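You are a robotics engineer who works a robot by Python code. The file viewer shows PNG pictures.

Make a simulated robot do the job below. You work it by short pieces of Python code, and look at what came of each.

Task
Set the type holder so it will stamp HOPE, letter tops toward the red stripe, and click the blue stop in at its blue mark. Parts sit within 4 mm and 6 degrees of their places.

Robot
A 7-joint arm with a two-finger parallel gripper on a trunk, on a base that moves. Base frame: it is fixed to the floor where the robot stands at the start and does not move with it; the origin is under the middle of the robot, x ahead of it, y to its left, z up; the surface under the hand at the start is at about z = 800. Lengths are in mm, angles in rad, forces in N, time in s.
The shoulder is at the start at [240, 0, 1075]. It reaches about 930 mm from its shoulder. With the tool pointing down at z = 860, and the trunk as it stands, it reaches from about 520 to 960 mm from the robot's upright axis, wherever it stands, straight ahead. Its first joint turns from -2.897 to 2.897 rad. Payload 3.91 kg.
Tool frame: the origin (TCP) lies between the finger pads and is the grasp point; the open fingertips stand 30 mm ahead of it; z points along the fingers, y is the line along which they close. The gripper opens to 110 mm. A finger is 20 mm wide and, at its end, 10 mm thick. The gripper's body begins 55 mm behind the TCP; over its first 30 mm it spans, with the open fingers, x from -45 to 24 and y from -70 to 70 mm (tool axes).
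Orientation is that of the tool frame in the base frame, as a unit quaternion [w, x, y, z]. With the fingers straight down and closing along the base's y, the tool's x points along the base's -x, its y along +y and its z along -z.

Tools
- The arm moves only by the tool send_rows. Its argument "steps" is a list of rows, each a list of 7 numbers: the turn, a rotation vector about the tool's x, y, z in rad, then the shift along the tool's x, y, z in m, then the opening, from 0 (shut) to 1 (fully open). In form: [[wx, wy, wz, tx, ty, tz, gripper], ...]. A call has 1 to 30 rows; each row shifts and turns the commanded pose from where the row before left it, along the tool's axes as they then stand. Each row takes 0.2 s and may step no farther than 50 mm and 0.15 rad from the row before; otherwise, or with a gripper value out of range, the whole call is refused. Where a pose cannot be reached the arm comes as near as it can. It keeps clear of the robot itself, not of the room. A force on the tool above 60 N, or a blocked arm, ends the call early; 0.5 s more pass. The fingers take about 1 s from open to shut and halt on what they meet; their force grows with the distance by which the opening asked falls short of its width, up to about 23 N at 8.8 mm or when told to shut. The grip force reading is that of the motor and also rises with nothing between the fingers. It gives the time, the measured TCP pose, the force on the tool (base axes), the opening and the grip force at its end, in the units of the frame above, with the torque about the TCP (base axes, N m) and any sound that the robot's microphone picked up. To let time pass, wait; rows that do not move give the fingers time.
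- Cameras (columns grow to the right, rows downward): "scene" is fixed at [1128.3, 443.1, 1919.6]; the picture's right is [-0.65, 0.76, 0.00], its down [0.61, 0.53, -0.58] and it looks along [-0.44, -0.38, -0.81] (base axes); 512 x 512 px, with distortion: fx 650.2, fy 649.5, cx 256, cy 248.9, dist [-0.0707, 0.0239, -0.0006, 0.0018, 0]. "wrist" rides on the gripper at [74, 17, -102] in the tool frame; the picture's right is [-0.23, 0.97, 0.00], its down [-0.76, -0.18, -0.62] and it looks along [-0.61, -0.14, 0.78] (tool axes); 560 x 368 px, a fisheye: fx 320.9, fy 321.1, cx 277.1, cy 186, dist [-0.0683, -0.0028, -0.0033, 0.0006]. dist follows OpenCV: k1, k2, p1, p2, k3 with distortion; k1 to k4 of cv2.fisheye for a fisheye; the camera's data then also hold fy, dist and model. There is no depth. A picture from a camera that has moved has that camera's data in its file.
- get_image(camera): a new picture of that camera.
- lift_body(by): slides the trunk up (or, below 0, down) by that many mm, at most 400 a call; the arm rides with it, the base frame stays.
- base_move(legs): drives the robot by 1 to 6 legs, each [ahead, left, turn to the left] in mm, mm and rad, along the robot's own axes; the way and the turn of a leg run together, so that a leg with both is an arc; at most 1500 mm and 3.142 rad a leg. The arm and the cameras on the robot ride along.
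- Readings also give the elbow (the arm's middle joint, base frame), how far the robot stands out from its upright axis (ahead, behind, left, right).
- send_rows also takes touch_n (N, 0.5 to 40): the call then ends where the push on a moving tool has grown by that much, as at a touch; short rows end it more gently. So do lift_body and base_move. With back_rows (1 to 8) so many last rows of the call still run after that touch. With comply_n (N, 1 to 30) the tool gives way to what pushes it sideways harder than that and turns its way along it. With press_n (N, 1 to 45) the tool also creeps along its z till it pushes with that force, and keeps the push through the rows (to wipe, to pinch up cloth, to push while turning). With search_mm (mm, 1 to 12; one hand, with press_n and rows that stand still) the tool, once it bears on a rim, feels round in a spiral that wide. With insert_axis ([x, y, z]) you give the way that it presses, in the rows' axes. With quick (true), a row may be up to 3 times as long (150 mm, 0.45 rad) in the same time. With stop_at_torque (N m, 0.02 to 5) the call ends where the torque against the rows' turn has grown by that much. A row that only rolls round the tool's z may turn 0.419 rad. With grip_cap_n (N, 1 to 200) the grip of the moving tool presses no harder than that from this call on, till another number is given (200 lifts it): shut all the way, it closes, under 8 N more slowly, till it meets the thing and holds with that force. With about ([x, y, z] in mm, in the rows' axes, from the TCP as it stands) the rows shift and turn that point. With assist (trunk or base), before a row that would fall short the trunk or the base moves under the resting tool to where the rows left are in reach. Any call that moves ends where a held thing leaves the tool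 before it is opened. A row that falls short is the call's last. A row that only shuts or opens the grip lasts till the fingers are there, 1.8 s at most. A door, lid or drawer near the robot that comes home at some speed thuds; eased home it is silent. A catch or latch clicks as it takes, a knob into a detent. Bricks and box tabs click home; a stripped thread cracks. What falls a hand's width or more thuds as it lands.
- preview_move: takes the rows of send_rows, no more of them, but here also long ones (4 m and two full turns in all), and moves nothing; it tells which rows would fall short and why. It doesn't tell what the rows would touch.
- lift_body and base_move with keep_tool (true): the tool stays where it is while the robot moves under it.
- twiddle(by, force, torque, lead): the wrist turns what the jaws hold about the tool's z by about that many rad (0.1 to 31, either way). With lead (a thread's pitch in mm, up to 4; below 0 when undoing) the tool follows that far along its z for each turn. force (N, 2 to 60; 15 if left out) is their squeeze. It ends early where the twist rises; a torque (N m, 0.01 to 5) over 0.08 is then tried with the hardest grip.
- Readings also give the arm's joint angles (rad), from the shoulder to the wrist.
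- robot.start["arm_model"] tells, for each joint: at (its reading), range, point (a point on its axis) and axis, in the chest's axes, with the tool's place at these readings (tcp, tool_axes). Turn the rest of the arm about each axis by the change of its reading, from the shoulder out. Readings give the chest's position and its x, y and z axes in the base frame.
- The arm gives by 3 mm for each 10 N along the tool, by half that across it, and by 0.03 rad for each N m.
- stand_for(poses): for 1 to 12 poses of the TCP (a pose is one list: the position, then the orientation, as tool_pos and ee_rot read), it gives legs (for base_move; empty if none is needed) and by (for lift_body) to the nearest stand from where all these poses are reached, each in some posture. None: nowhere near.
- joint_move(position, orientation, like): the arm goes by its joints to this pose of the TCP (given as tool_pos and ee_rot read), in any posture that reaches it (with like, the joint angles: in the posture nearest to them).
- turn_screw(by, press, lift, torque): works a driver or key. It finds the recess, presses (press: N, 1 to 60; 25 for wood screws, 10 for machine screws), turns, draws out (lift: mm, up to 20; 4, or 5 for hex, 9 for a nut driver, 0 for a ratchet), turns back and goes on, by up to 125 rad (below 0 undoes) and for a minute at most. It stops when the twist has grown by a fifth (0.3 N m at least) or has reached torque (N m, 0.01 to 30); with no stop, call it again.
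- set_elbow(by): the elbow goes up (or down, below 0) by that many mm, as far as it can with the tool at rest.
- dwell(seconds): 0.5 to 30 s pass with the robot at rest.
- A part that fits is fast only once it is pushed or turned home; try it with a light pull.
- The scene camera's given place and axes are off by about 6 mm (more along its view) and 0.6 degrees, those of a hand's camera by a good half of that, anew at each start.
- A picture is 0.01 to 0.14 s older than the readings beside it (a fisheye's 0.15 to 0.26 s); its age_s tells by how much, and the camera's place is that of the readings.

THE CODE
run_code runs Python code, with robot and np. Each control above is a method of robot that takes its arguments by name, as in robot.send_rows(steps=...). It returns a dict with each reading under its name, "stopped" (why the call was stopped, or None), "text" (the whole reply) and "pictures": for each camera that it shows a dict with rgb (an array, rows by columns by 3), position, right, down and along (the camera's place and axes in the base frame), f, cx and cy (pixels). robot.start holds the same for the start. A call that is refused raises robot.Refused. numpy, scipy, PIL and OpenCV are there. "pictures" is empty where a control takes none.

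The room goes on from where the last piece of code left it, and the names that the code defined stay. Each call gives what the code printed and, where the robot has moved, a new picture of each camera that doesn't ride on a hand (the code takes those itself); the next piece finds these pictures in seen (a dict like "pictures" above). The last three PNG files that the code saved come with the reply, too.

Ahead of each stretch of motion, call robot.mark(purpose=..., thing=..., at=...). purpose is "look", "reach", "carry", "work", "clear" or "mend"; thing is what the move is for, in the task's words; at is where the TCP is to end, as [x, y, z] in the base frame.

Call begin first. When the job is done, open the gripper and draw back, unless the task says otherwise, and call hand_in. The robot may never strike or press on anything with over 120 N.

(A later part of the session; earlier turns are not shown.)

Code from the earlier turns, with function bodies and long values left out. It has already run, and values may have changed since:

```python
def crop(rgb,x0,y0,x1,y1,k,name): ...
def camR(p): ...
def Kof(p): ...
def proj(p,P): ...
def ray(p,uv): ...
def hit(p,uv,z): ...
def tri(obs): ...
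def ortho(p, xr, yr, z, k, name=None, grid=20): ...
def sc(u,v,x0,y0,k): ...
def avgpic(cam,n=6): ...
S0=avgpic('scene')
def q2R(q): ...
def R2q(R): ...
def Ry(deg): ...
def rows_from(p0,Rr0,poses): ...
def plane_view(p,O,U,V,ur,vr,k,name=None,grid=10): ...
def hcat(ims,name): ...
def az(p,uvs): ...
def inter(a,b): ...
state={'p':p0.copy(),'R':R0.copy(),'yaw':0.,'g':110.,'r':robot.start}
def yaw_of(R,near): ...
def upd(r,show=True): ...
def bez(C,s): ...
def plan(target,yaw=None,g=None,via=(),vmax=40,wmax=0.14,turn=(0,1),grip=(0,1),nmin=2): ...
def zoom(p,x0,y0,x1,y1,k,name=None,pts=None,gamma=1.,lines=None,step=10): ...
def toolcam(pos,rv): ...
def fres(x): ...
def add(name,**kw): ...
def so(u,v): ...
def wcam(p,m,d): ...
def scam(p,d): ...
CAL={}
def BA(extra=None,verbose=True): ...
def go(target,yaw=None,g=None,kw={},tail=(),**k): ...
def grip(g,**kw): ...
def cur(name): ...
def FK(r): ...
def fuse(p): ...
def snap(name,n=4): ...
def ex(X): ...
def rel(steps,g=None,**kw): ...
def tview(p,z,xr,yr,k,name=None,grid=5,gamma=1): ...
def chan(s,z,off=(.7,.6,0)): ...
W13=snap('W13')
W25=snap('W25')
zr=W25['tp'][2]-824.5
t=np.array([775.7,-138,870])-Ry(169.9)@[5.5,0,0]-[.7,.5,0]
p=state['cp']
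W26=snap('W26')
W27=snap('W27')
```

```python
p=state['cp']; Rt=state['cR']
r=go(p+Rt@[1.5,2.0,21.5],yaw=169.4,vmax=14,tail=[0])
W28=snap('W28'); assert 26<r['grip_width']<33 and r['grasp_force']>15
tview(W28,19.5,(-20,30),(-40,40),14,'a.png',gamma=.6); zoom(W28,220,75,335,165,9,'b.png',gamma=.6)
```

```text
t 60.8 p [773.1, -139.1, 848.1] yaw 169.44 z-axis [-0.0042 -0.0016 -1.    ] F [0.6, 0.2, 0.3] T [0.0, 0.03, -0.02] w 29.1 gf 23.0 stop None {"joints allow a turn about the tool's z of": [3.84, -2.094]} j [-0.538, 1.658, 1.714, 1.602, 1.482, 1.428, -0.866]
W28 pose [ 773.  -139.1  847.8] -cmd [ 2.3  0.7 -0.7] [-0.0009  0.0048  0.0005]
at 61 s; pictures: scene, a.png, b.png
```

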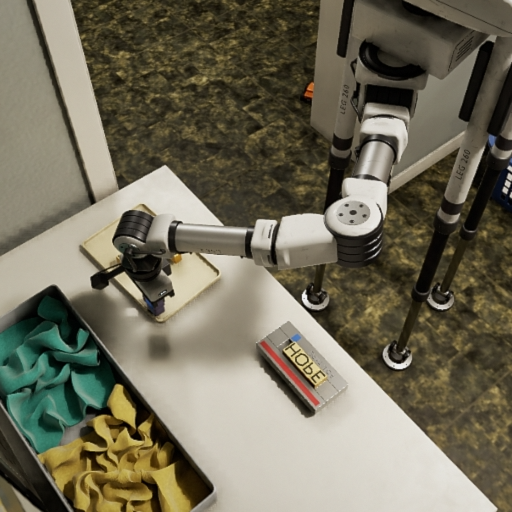

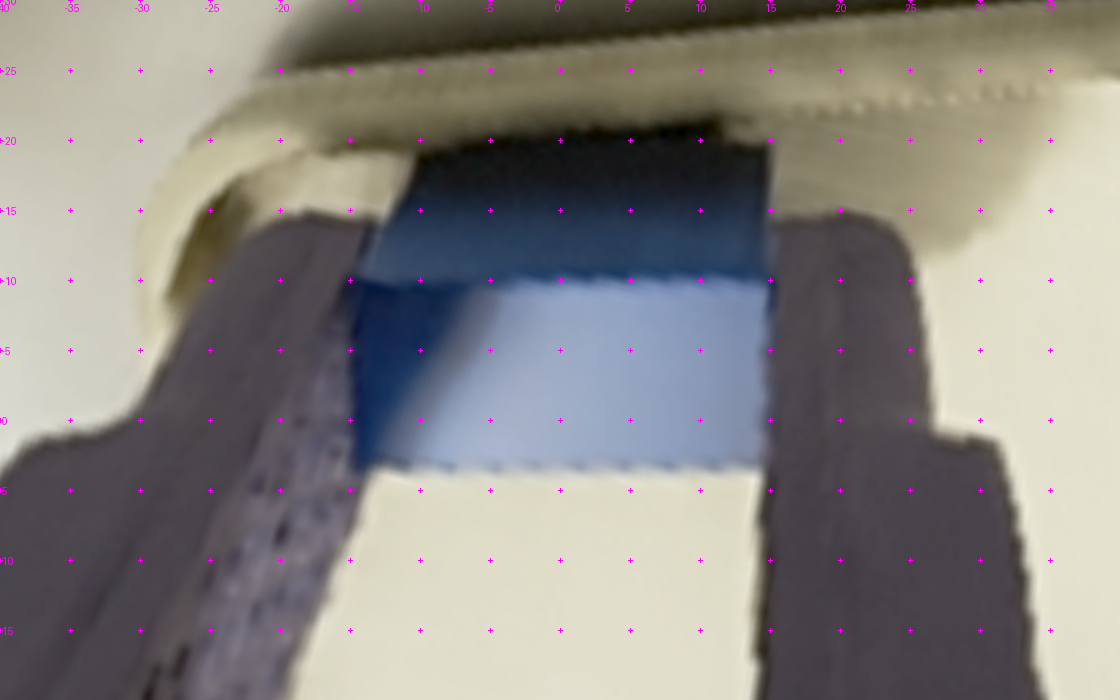

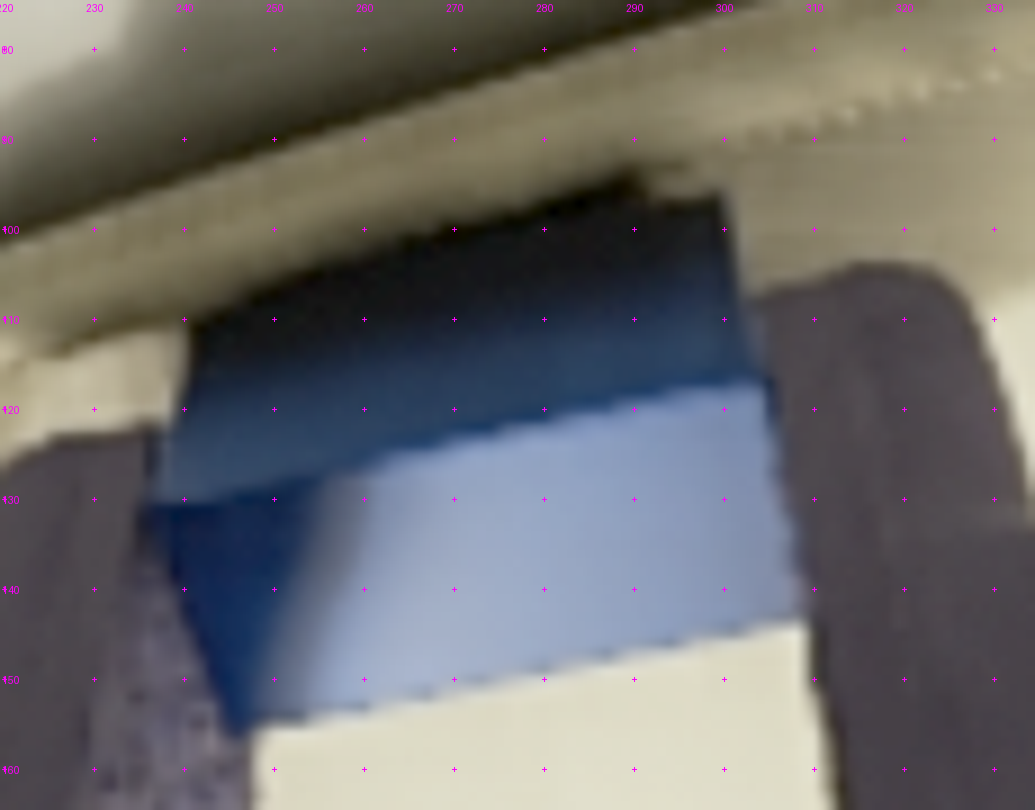

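```python
t=chan(104.4,871,off=(.7,.6,0)); p=state['cp']
robot.mark(purpose='carry',thing='blue stop',at=chan(102.3,856).round(1).tolist())
r=go(t,yaw=258.9,via=[p+[0,0,50],p+[0,0,65],p+[0,0,75],t+[0,0,55],t+[0,0,55],t+[0,0,42]],vmax=30,turn=(.1,.88))
W29=snap('W29'); zr=W29['tp'][2]-825.2; print(zr)
hcat([tview(W29,zr,(-55,65),(-40,40),8,gamma=.7),tview(W29,zr-14,(-35,50),(-30,30),11,gamma=.7)],'b.png'); crop(W29['rgb'],0,0,560,368,2,'a.png')
```

```text
t 64.4 p [671.7, 110.4, 870.2] yaw 258.97 z-axis [ 0.0028 -0.0003 -1.    ] F [0.0, -0.4, -0.4] T [0.0, -0.02, 0.02] w 29.1 gf 23.1 stop None {"joints allow a turn about the tool's z of": [5.061, -0.873]} j [-1.236, 1.813, 1.728, 2.011, 1.415, 1.33, -2.114]
W29 pose [672.7 109.9 869.9] -cmd [ 0.2 -0.3 -1.1] [ 0.0014 -0.0014  0.0008]
44.73066575541611
at 64 s; pictures: scene, b.png, a.png
```

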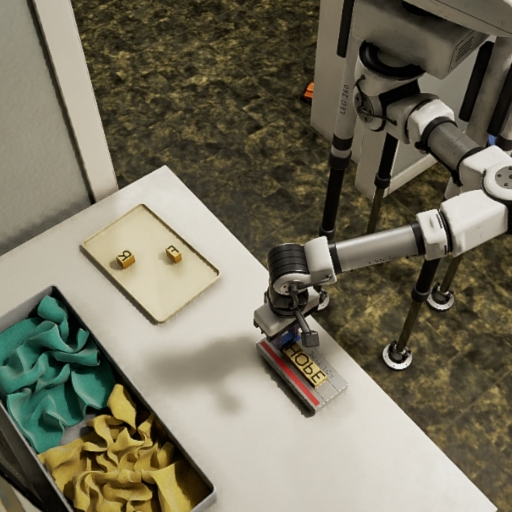

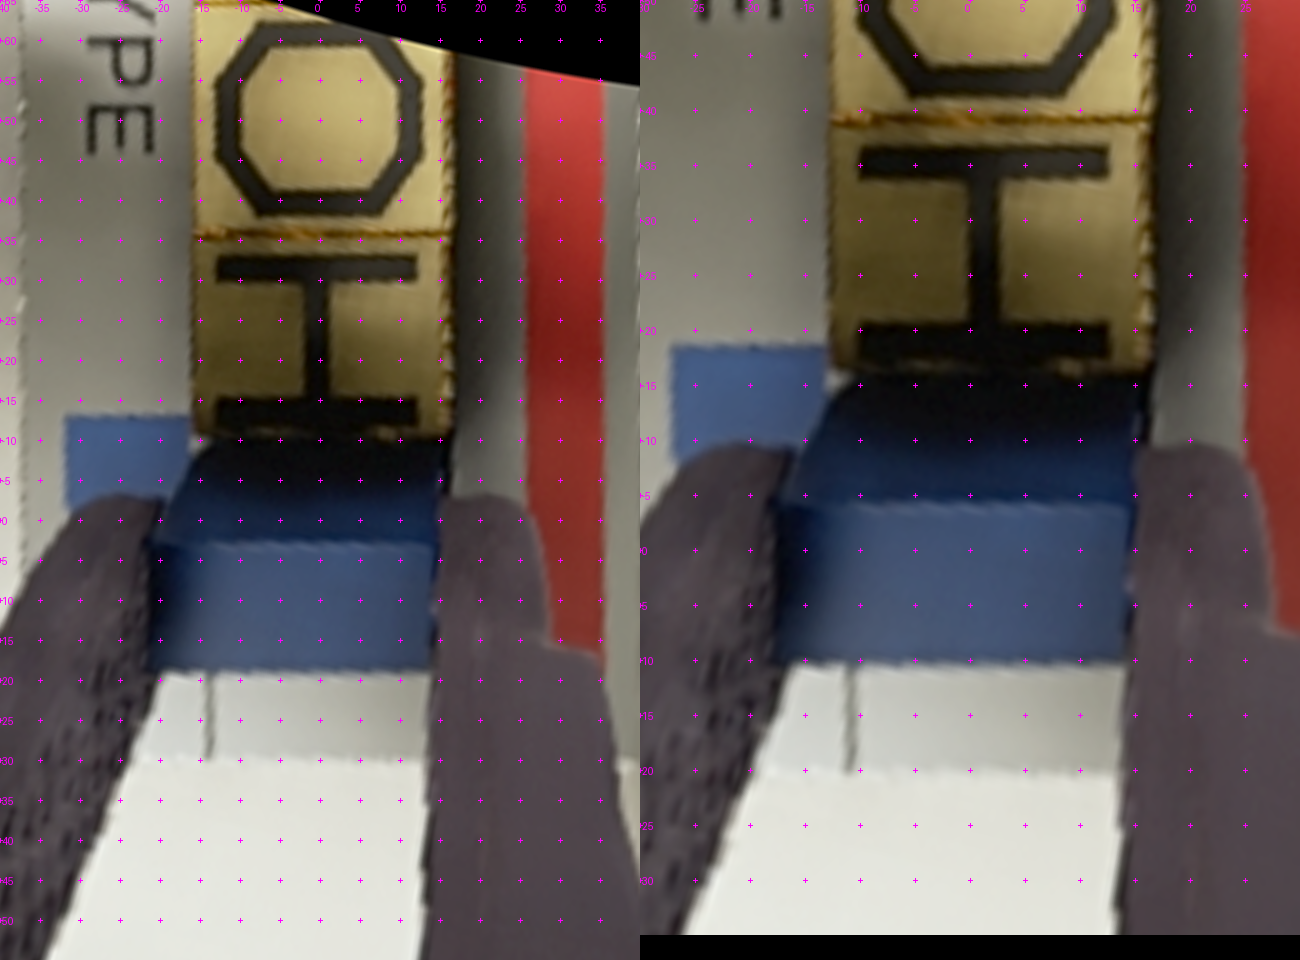

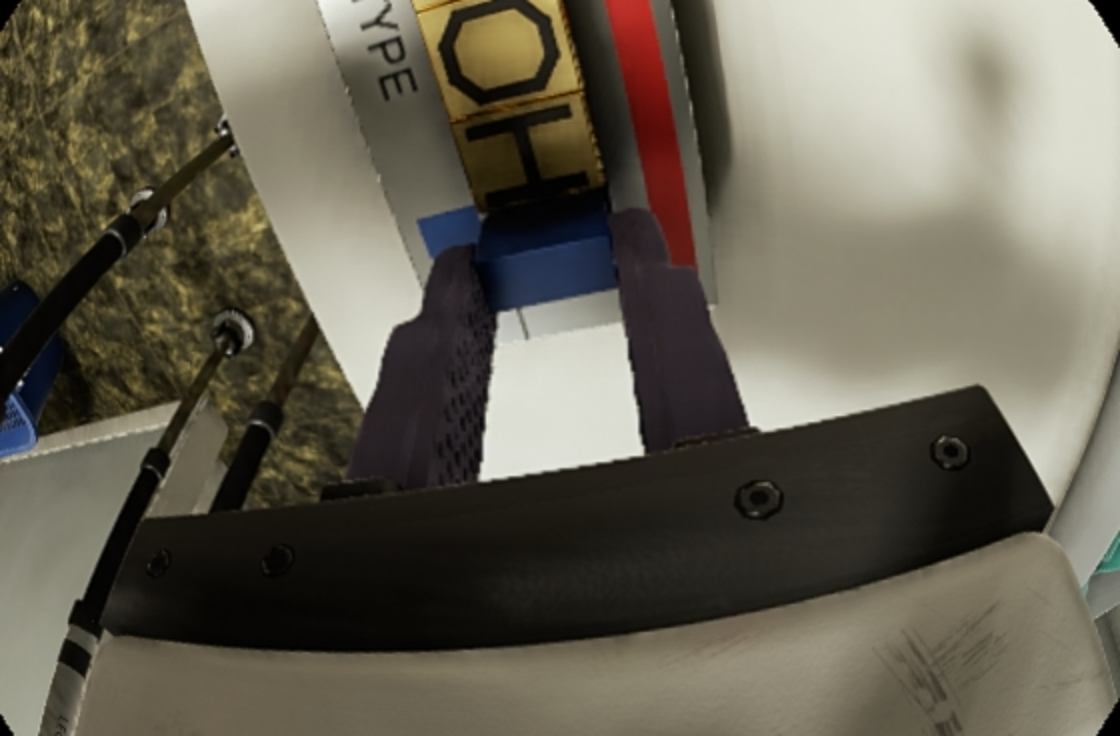

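```python
r=rel([(1.6,.3,1.5),(1.2,.2,1.5),(.4,0,1.5)],touch_n=4)
W30=snap('W30'); zr=43.5
hcat([tview(W30,zr,(-55,65),(-45,45),8,gamma=.7),tview(W30,zr-14,(-35,50),(-30,30),11,gamma=.7)],'b.png')
```

```text
t 65.4 p [672.8, 111.4, 870.1] yaw 258.97 z-axis [ 0.0028 -0.0003 -1.    ] F [0.1, -0.2, -0.1] T [-0.01, 0.0, 0.0] w 29.1 gf 22.2 stop stopped in row 3: the force on the tool changed by as much as was asked; the commanded pose now lies on the row's line, as far along as the tool got {"joints allow a turn about the tool's z of": [5.061, -0.873], 'stopped in row 3': "the force on the tool changed by as much as was asked; the commanded pose now lies on the row's line, as far along as the tool got"} j [-1.234, 1.81, 1.731, 2.004, 1.419, 1.328, -2.11]
W30 pose [673.5 111.3 869.4] -cmd [0.5 0.5 0.7] [ 0.001  -0.0022  0.0006]
at 65 s; pictures: scene, b.png
```

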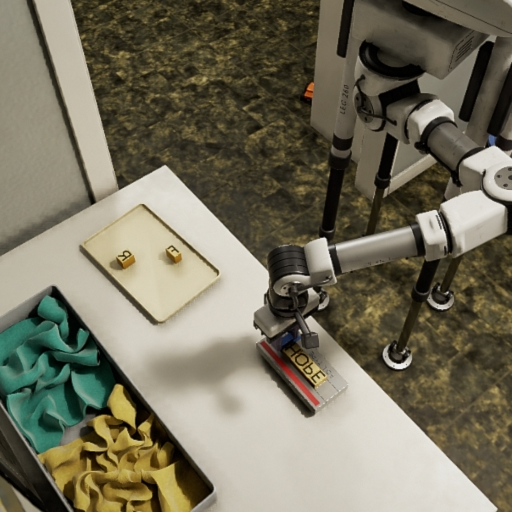

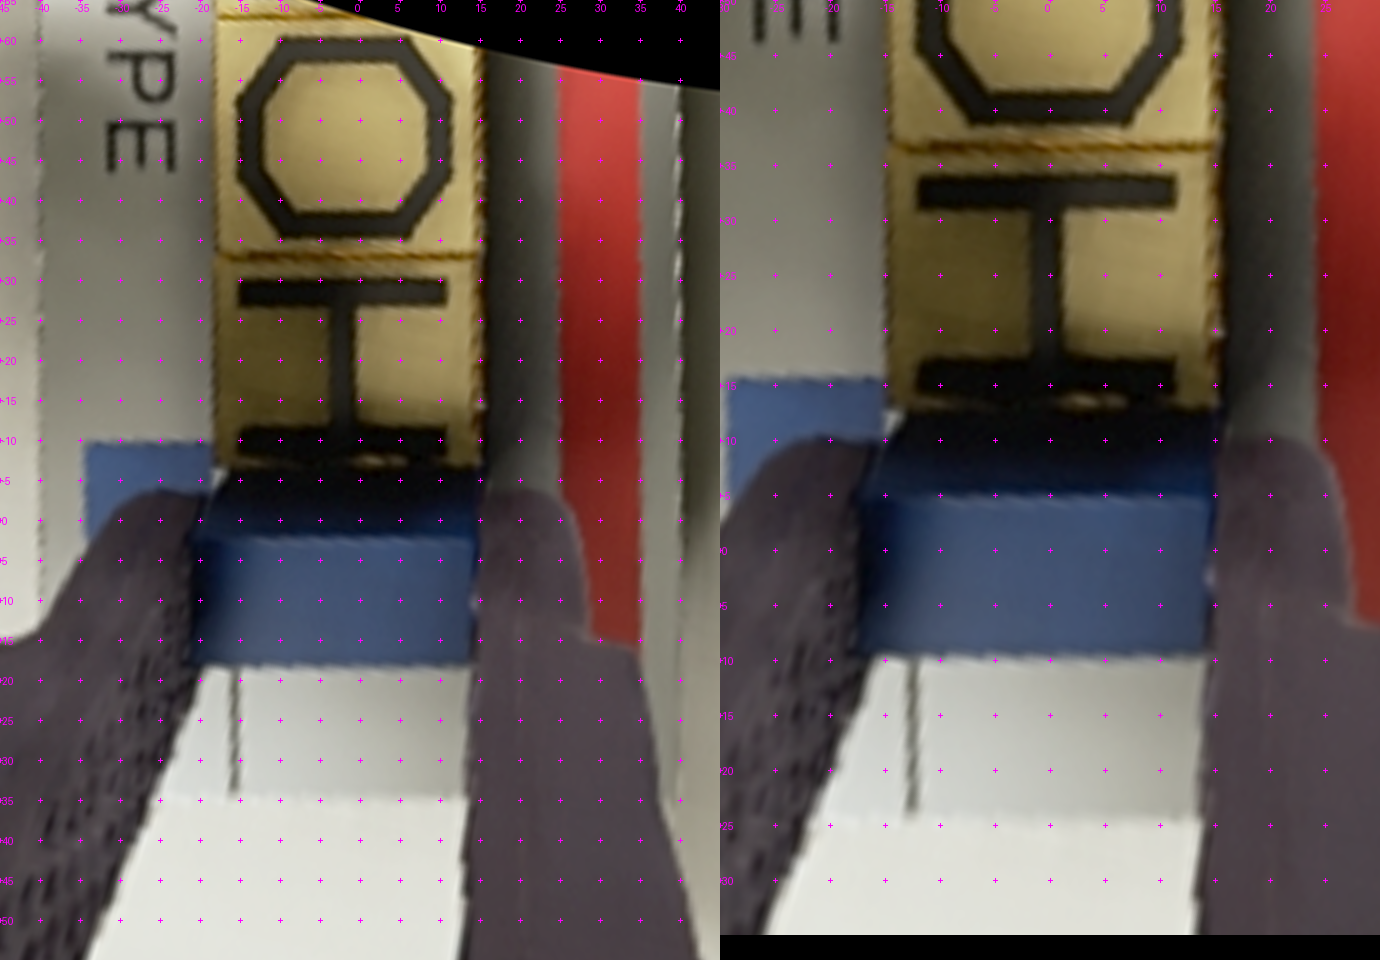

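```python
r=robot.dwell(seconds=.5); upd(r)
W31=snap('W31'); zr=43.7
hcat([tview(W31,zr,(-45,45),(-45,45),9,gamma=.6),tview(W31,zr-14,(-30,45),(-25,25),11,gamma=.5)],'b.png')
```

```text
t 65.9 p [674.4, 111.7, 869.9] yaw 258.97 z-axis [ 0.0028 -0.0003 -1.    ] F [0.0, -0.3, -0.6] T [-0.02, -0.02, 0.03] w 29.1 gf 22.9 stop None {'mean force': [0.01, -0.02, -0.1]} j [-1.234, 1.812, 1.73, 2.002, 1.415, 1.33, -2.107]
W31 pose [674.6 111.8 869.9] -cmd [1.6 1.  1.1] [ 0.0012 -0.0015  0.0002]
at 66 s; pictures: scene, b.png
```

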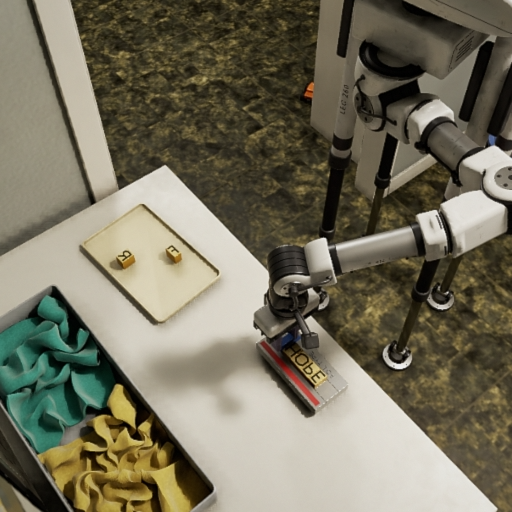

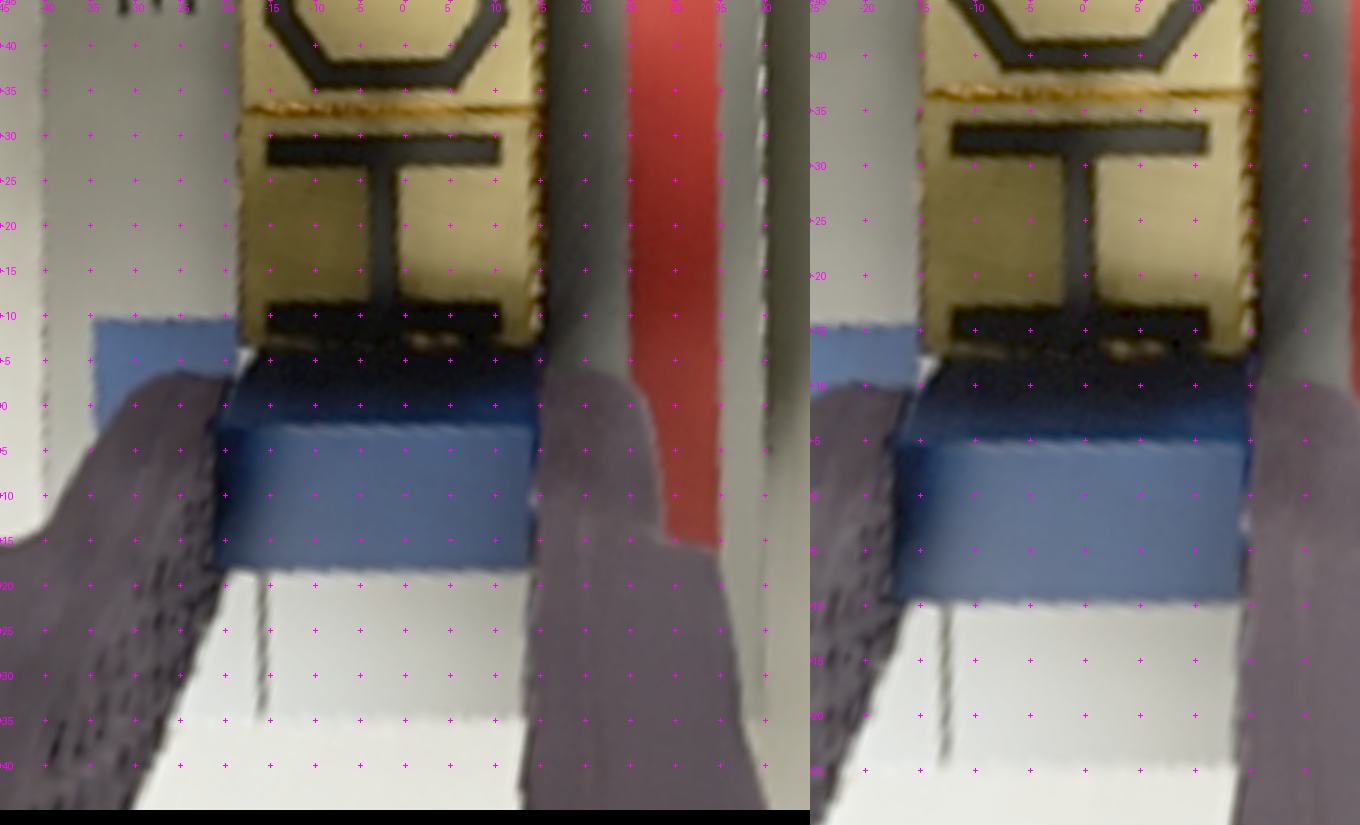

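```python
r=rel([(1.3,-.4,0),(.8,0,0),(0,0,1),(0,0,1.5)]+[(0,0,1.5)]*7,touch_n=5)
print(r['text'][-300:])
W32=snap('W32'); zr=W32['tp'][2]-825.7; print(zr)
hcat([tview(W32,zr,(-45,45),(-45,45),9,gamma=.6),tview(W32,zr-14,(-30,45),(-25,25),11,gamma=.5)],'b.png')
```

```text
t 67.6 p [675.3, 114.2, 867.6] yaw 258.97 z-axis [ 0.0013 -0.0015 -1.    ] F [-0.2, -1.1, -1.0] T [-0.09, 0.01, 0.0] w 29.1 gf 22.5 stop stopped in row 6: the force on the tool changed by as much as was asked; the commanded pose now lies on the row's line, as far along as the tool got {"joints allow a turn about the tool's z of": [5.061, -1.047], 'stopped in row 6': "the force on the tool changed by as much as was asked; the commanded pose now lies on the row's line, as far along as the tool got"} j [-1.236, 1.808, 1.735, 2.0, 1.421, 1.325, -2.103]
s out: [734.0, 340.0, 396.0, 340.0]
chest position: [140.8, -0.4, 1074.4]
chest axes: [[1.0, 0.0001, 0.0], [-0.0001, 1.0, 0.0001], [0.0, -0.0001, 1.0]]
stopped in row 6: the force on the tool changed by as much as was asked; the commanded pose now lies on the row's line, as far along as the tool got
W32 pose [675.  113.5 867. ] -cmd [0.4 0.2 0.3] [ 0.0001 -0.0018  0.0005]
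41.2584790694101
at 68 s; pictures: scene, b.png
```

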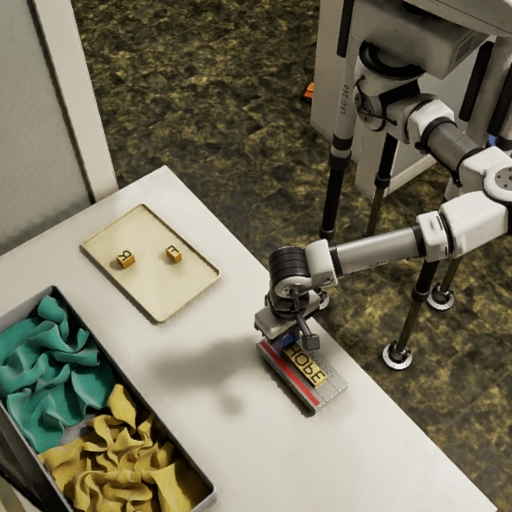

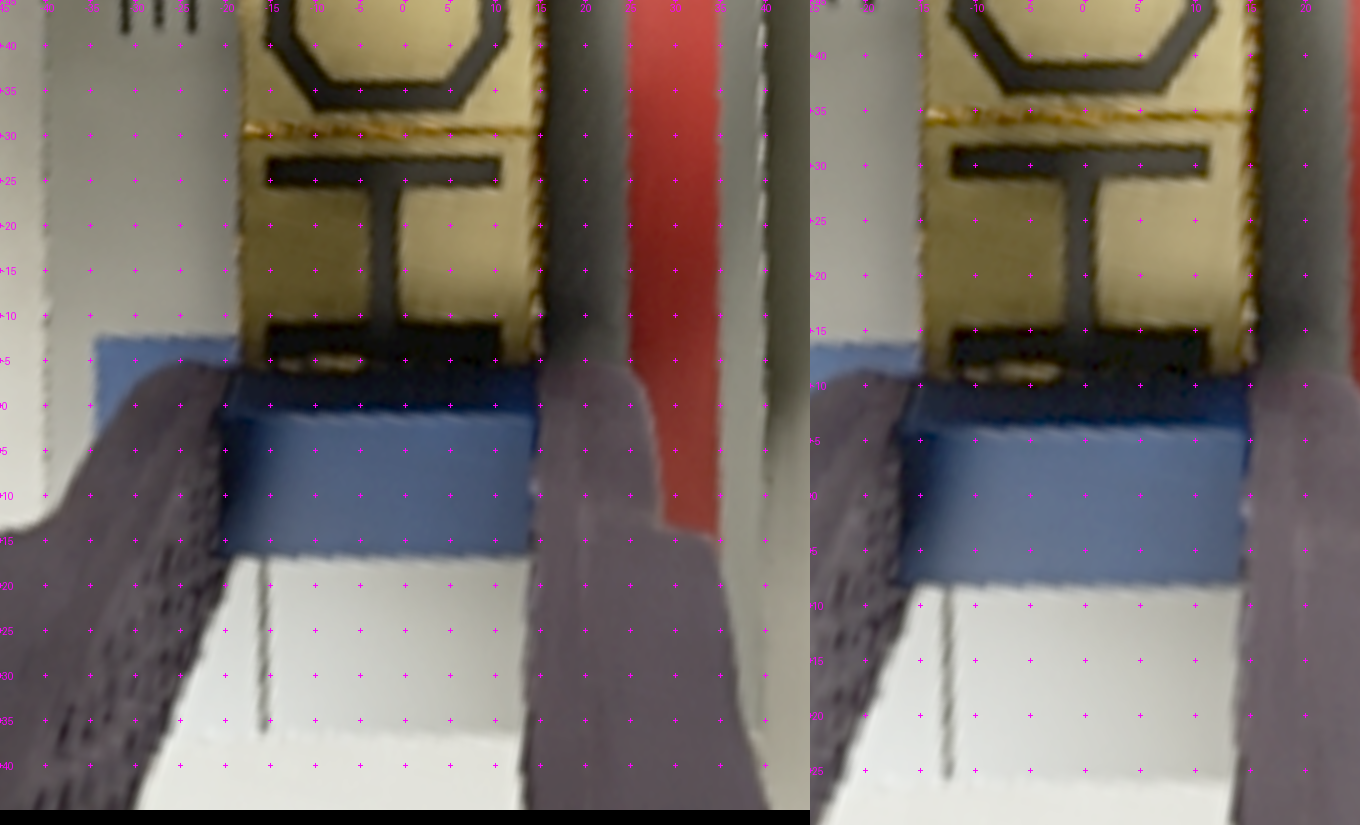

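```python
r=robot.dwell(seconds=.6); upd(r)
W33=snap('W33',8); S1=avgpic('scene')
hcat([zoom(p,200,70,345,185,5,gamma=.5) for p in(W31,W33)],'a.png'); zoom(S1,250,305,355,420,9,'b.png',gamma=.7)
zoom(W13,240,160,335,240,12,'c.png',gamma=.45)
```

```text
t 68.2 p [675.3, 114.4, 867.7] yaw 258.88 z-axis [ 0.0025 -0.0031 -1.    ] F [-0.8, -4.2, 0.4] T [-0.08, 0.02, 0.06] w 29.1 gf 23.3 stop None {'mean force': [-0.83, -2.35, -0.1]} j [-1.237, 1.806, 1.735, 1.998, 1.419, 1.325, -2.1]
W33 pose [675.5 114.1 866.9] -cmd [0.9 0.7 0.2] [-0.0021 -0.0016  0.0002]
at 68 s; pictures: scene, a.png, b.png, c.png
```

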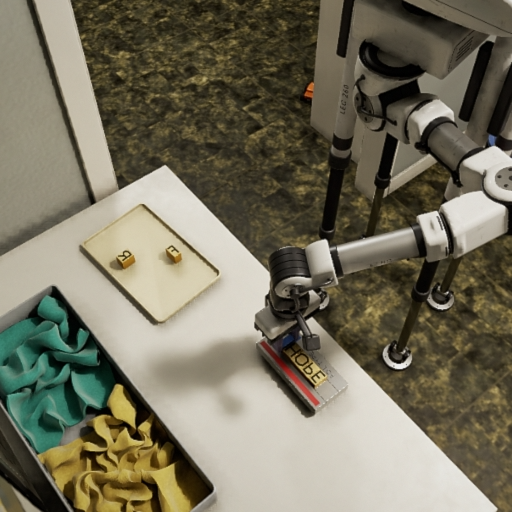

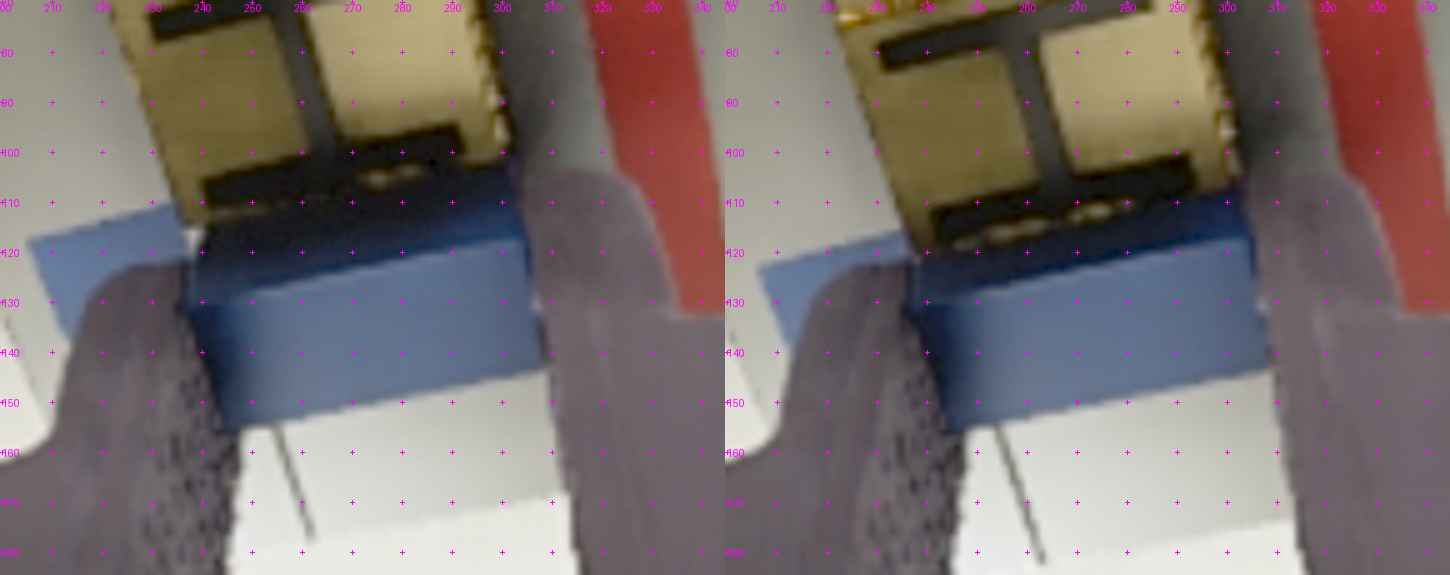

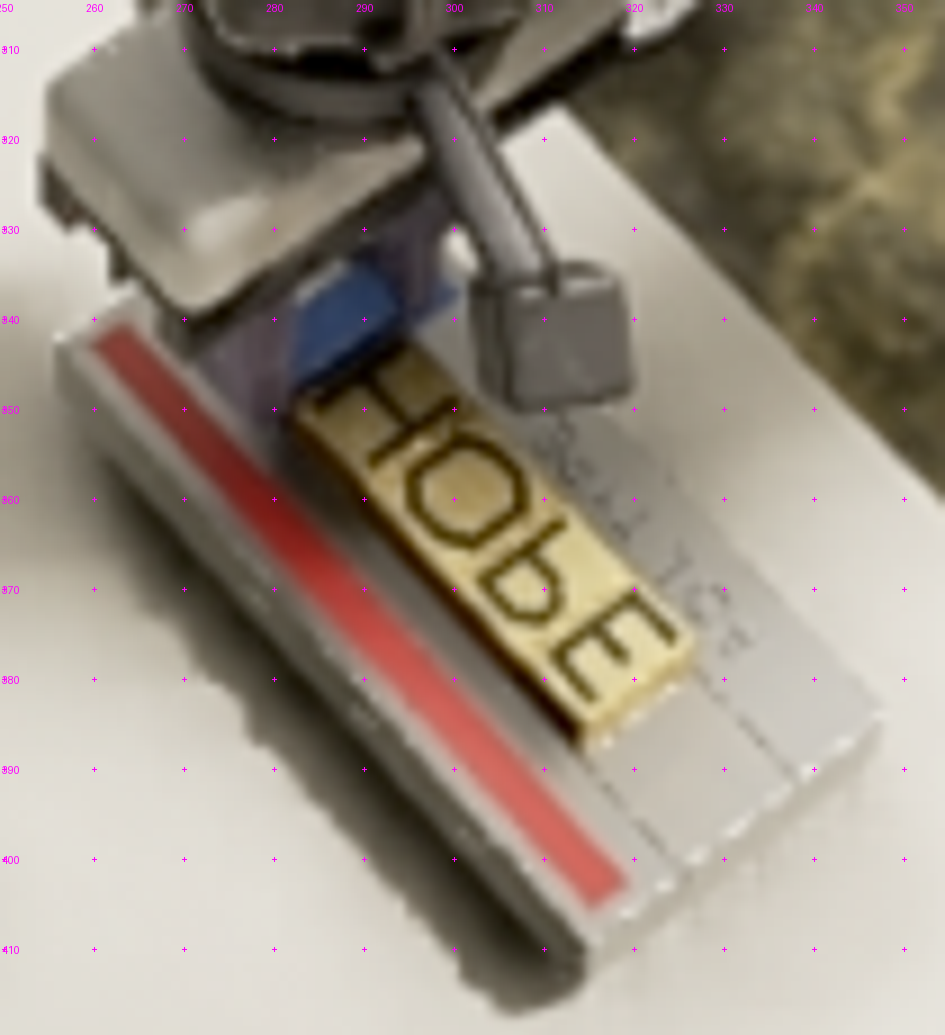

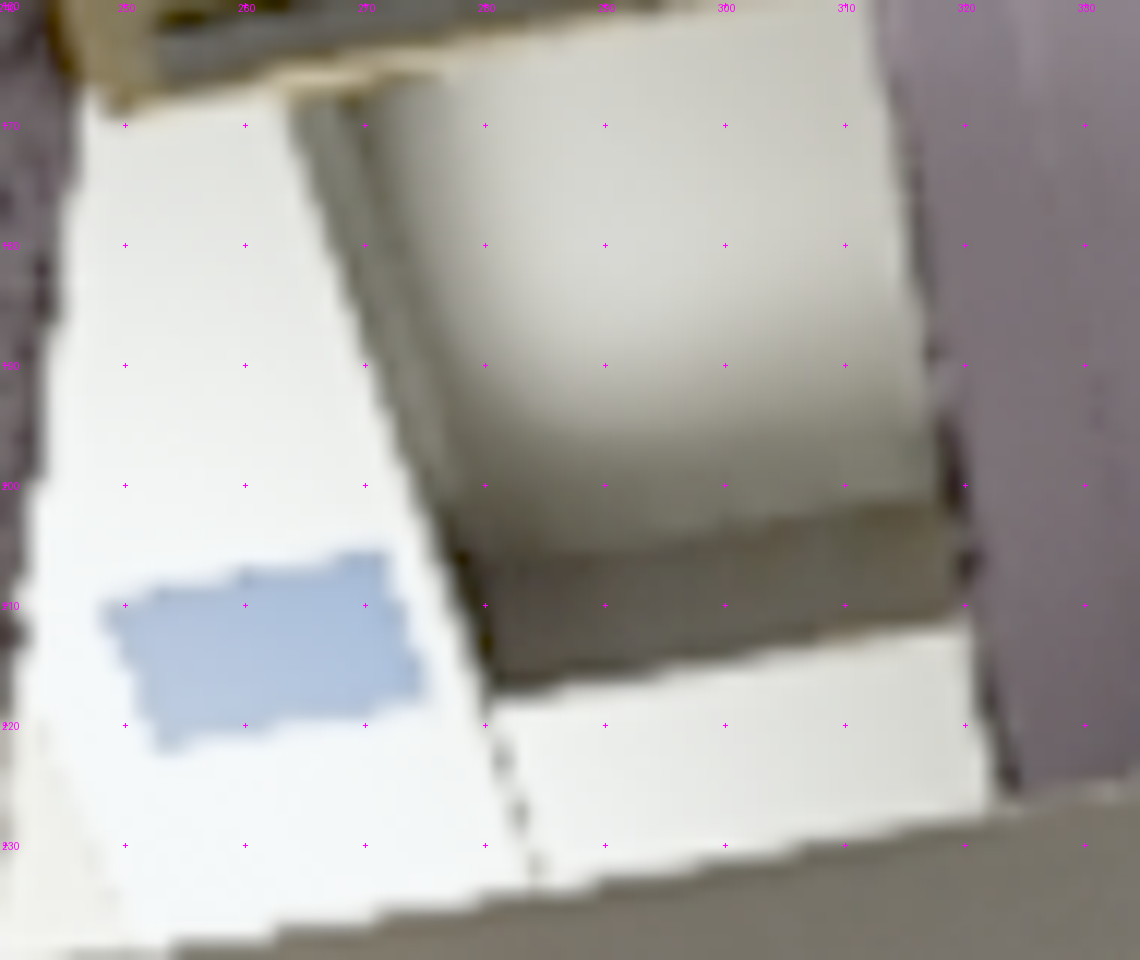

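```python
robot.mark(purpose='work',thing='blue stop',at=[674.5,112.5,857])
r=rel([(-1.1,-.2,0),(0,0,1)]+[(0,0,1.3)]*11,touch_n=18)
print(r['text'][-400:])
W34=snap('W34'); zr=W34['tp'][2]-825.7; print(zr)
hcat([tview(W34,zr,(-45,45),(-45,45),9,gamma=.6),tview(W34,19.5,(-30,45),(-25,25),11,gamma=.5)],'b.png')
```

```text
t 71.0 p [674.3, 112.9, 856.4] yaw 258.88 z-axis [ 0.0041 -0.0018 -1.    ] F [-0.2, -3.5, 11.0] T [-0.11, 0.06, 0.03] w 29.1 gf 22.8 stop None {"joints allow a turn about the tool's z of": [5.061, -0.873], 'heard': 'snap'} j [-1.23, 1.794, 1.756, 1.998, 1.438, 1.311, -2.107]
angles: [-1.23, 1.794, 1.756, 1.998, 1.438, 1.311, -2.107]
elbow: [391.9, 320.7, 1147.0]
joints allow a turn about the tool's z of: [5.061, -0.873]
trunk travel left (down, up): [-590.0, 92.0]
robot x, y, heading: [1.3, -2.3, 0.001]
stands out: [733.0, 340.0, 396.0, 340.0]
chest position: [139.9, 0.2, 1075.9]
chest axes: [[1.0, 0.0, 0.0009], [0.0, 1.0, 0.0002], [-0.0009, -0.0002, 1.0]]
heard: snap
W34 pose [674.5 113.2 857.1] -cmd [0.4 0.9 5.7] [-0.002  -0.0024 -0.0005]
31.392161123528354
at 71 s; pictures: scene, b.png
```

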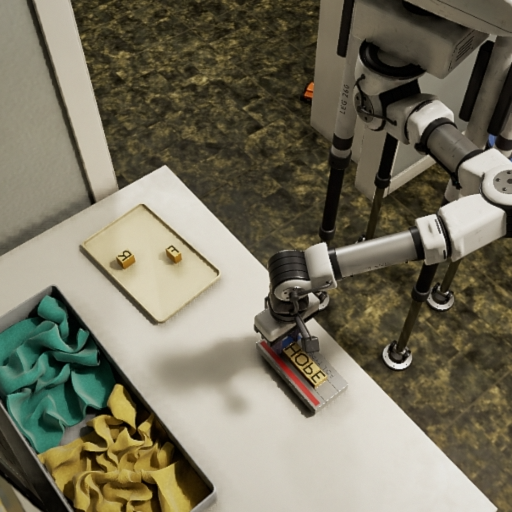

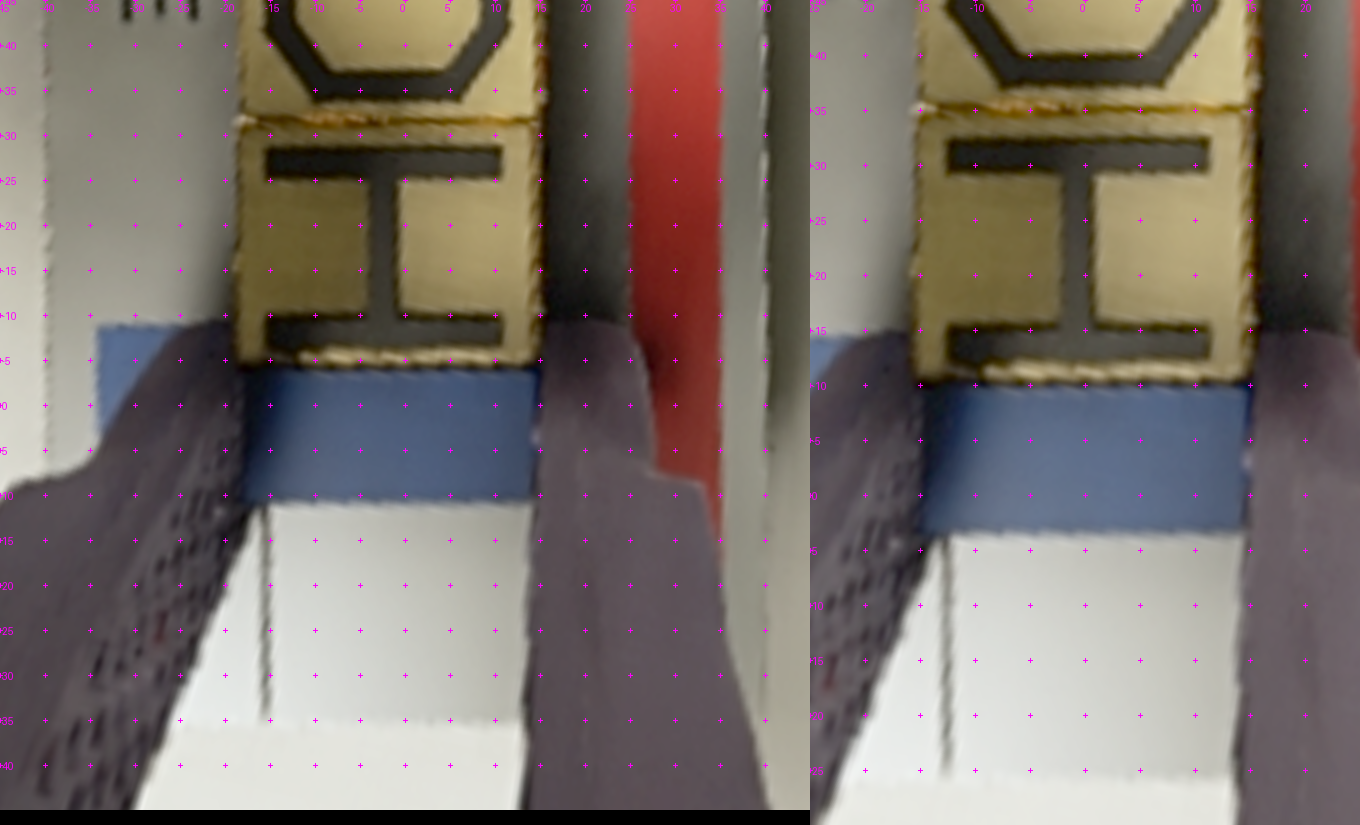

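```python
robot.mark(purpose='work',thing='blue stop',at=[674.5,112.5,858])
r=rel([(-.3,0,-2.5),(0,0,-2),(0,0,-1.5),(0,0,-1),(0,0,-.8),(0,0,0),(0,0,0),(0,0,0)])
W35=snap('W35')
hcat([tview(p,31.4,(-45,45),(-45,45),7,gamma=.6) for p in(W34,W35)],'b.png')
```

```text
t 72.7 p [674.3, 112.9, 856.4] yaw 258.88 z-axis [ 0.0025 -0.0031 -1.    ] F [0.6, -1.2, -5.2] T [-0.13, 0.02, 0.0] w 29.1 gf 22.8 stop None {'mean force': [0.08, -1.71, -5.07], "joints allow a turn about the tool's z of": [5.061, -0.873]} j [-1.232, 1.796, 1.754, 2.002, 1.436, 1.311, -2.108]
W35 pose [674.6 113.2 856.8] -cmd [ 0.5  1.2 -2.4] [-0.0025 -0.0012 -0.0005]
at 73 s; pictures: scene, b.png
```

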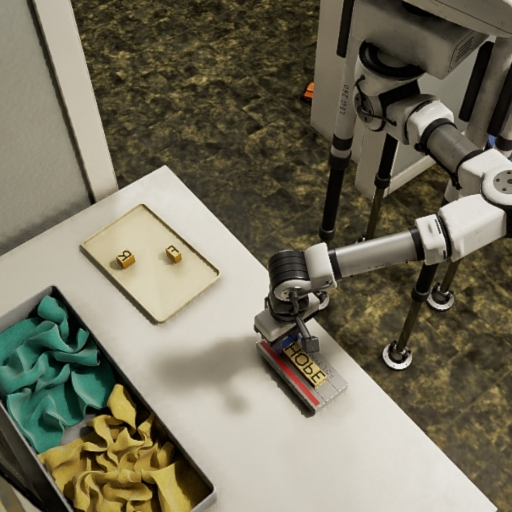

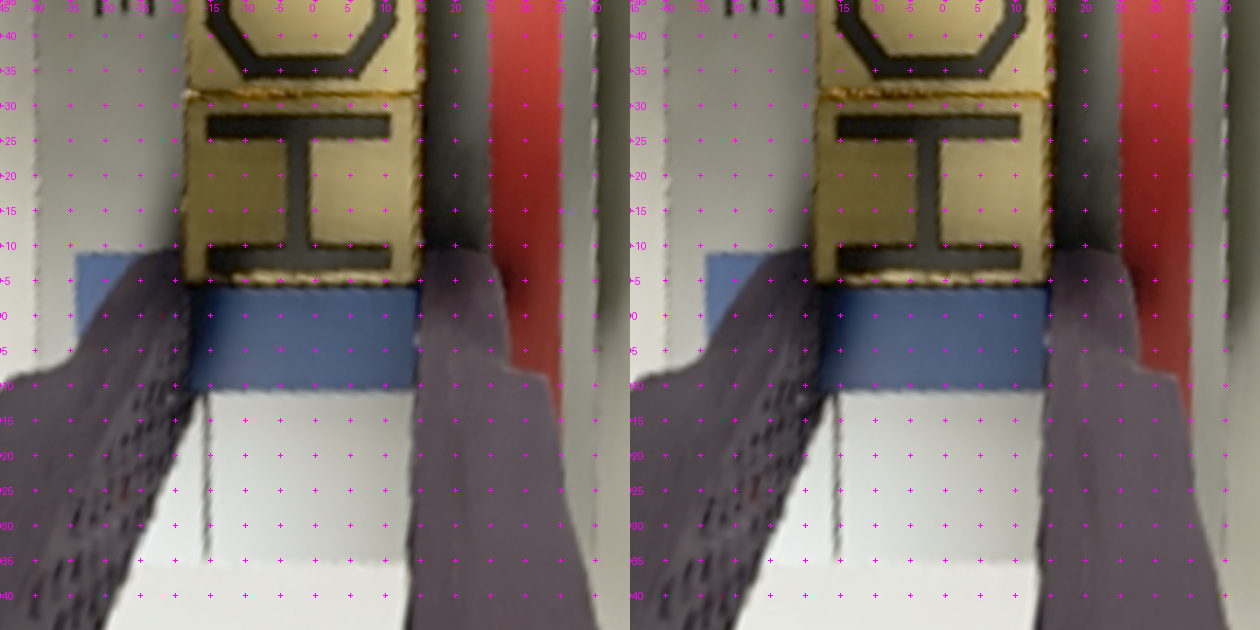

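```python
t=np.array([665,165,990.]); p=state['cp']
robot.mark(purpose='clear',thing='blue stop',at=t.tolist())
r=grip(46)
r=go(t,g=80,via=[p+[0,0,60]],vmax=32,grip=(.1,.8))
W36=snap('W36'); S2=avgpic('scene'); c=scam(S2,CAL['s'])
hcat([ortho(c,(620,750),(60,270),838,4,None,0),ortho(cur('W36'),(620,750),(60,270),838,4,None,0)],'a.png')
hcat([ortho(scam(q,CAL['s']),(590,810),(-380,280),828,1.3,None,0) for q in(S0,S2)],'b.png')
crop(W36['rgb'],130,0,430,220,4,'c.png')
```

```text
t 73.9 p [674.4, 112.9, 856.5] yaw 258.88 z-axis [ 0.0025 -0.0031 -1.    ] F [0.3, 0.0, -0.3] T [0.01, 0.01, -0.01] w 46.2 gf 0.2 stop None {'mean force': [-0.11, 0.16, -0.42], "joints allow a turn about the tool's z of": [5.061, -0.873]} j [-1.23, 1.796, 1.754, 2.0, 1.436, 1.311, -2.108]
t 75.8 p [664.9, 166.3, 990.8] yaw 258.88 z-axis [ 0.0054 -0.0034 -1.    ] F [-0.3, -0.3, 0.8] T [-0.02, 0.04, 0.04] w 80.4 gf 0.0 stop None {"joints allow a turn about the tool's z of": [4.887, -1.047]} j [-1.375, 1.883, 1.468, 1.915, 1.243, 1.555, -1.93]
W36 pose [665.4 166.3 991.4] -cmd [0.4 1.3 1.4] [-0.003  -0.005  -0.0005]
at 76 s; pictures: scene, a.png, b.png, c.png
```

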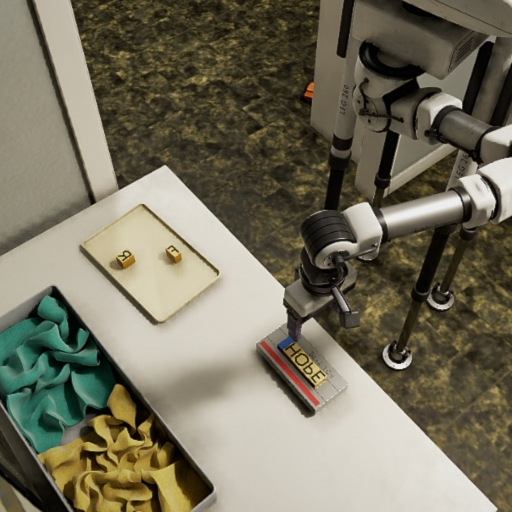

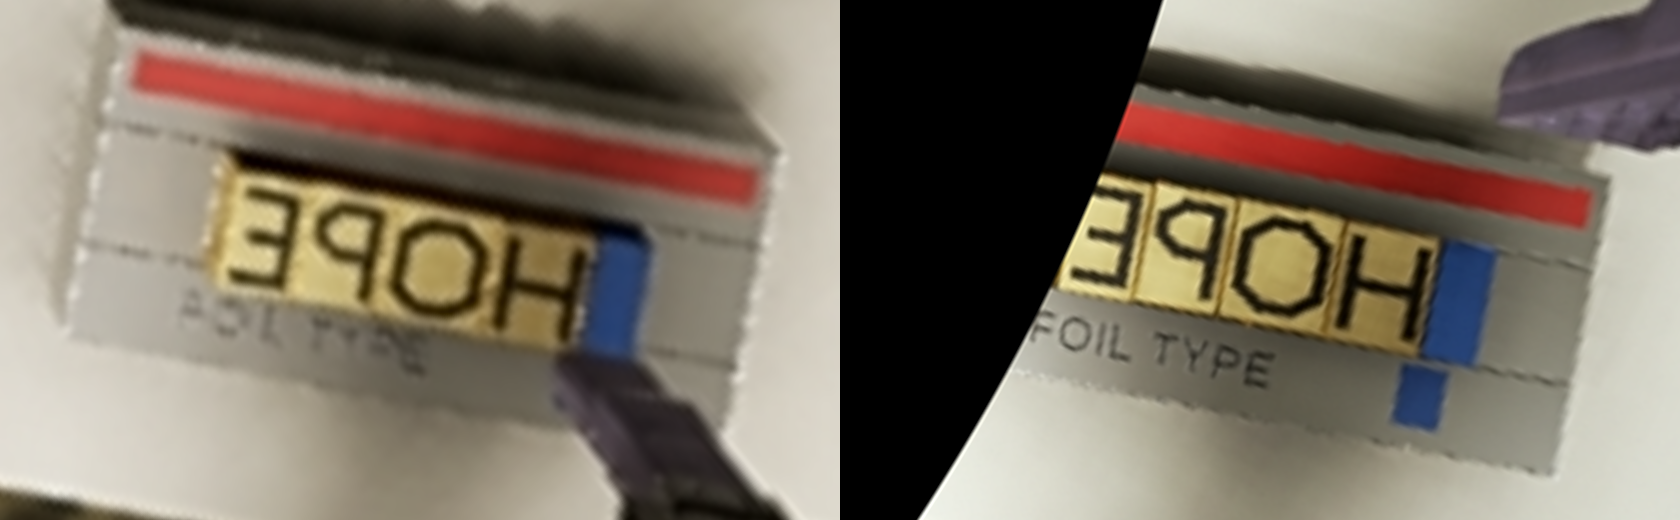

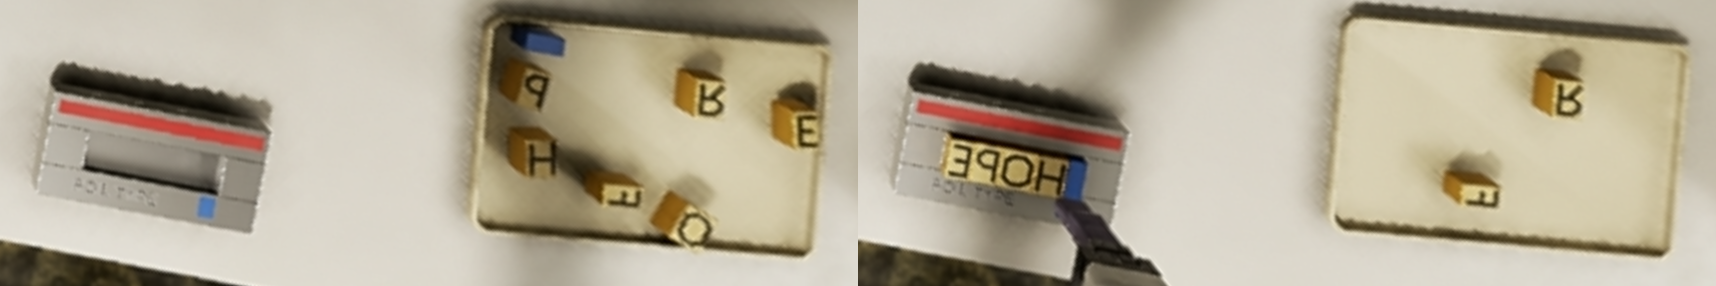

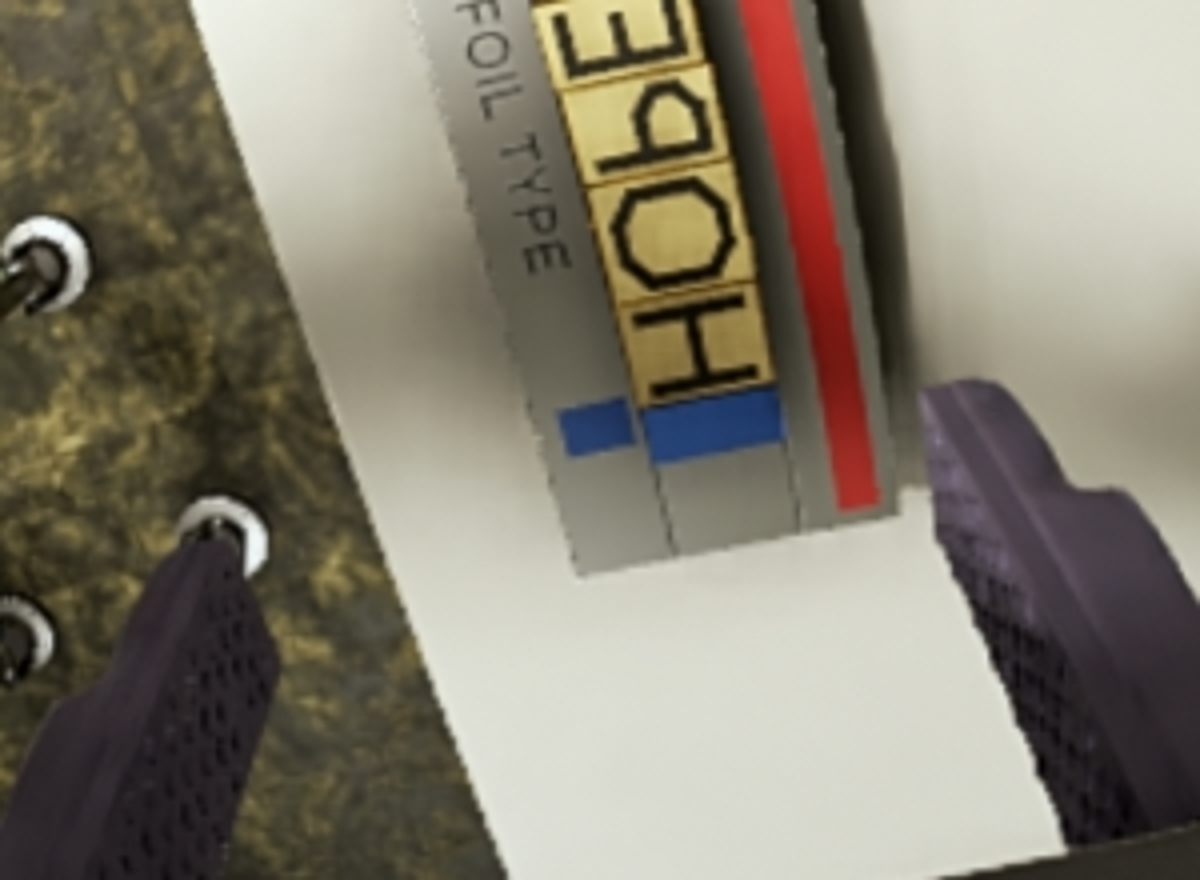

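Request:
hand_in()

```text
Handed in.
```

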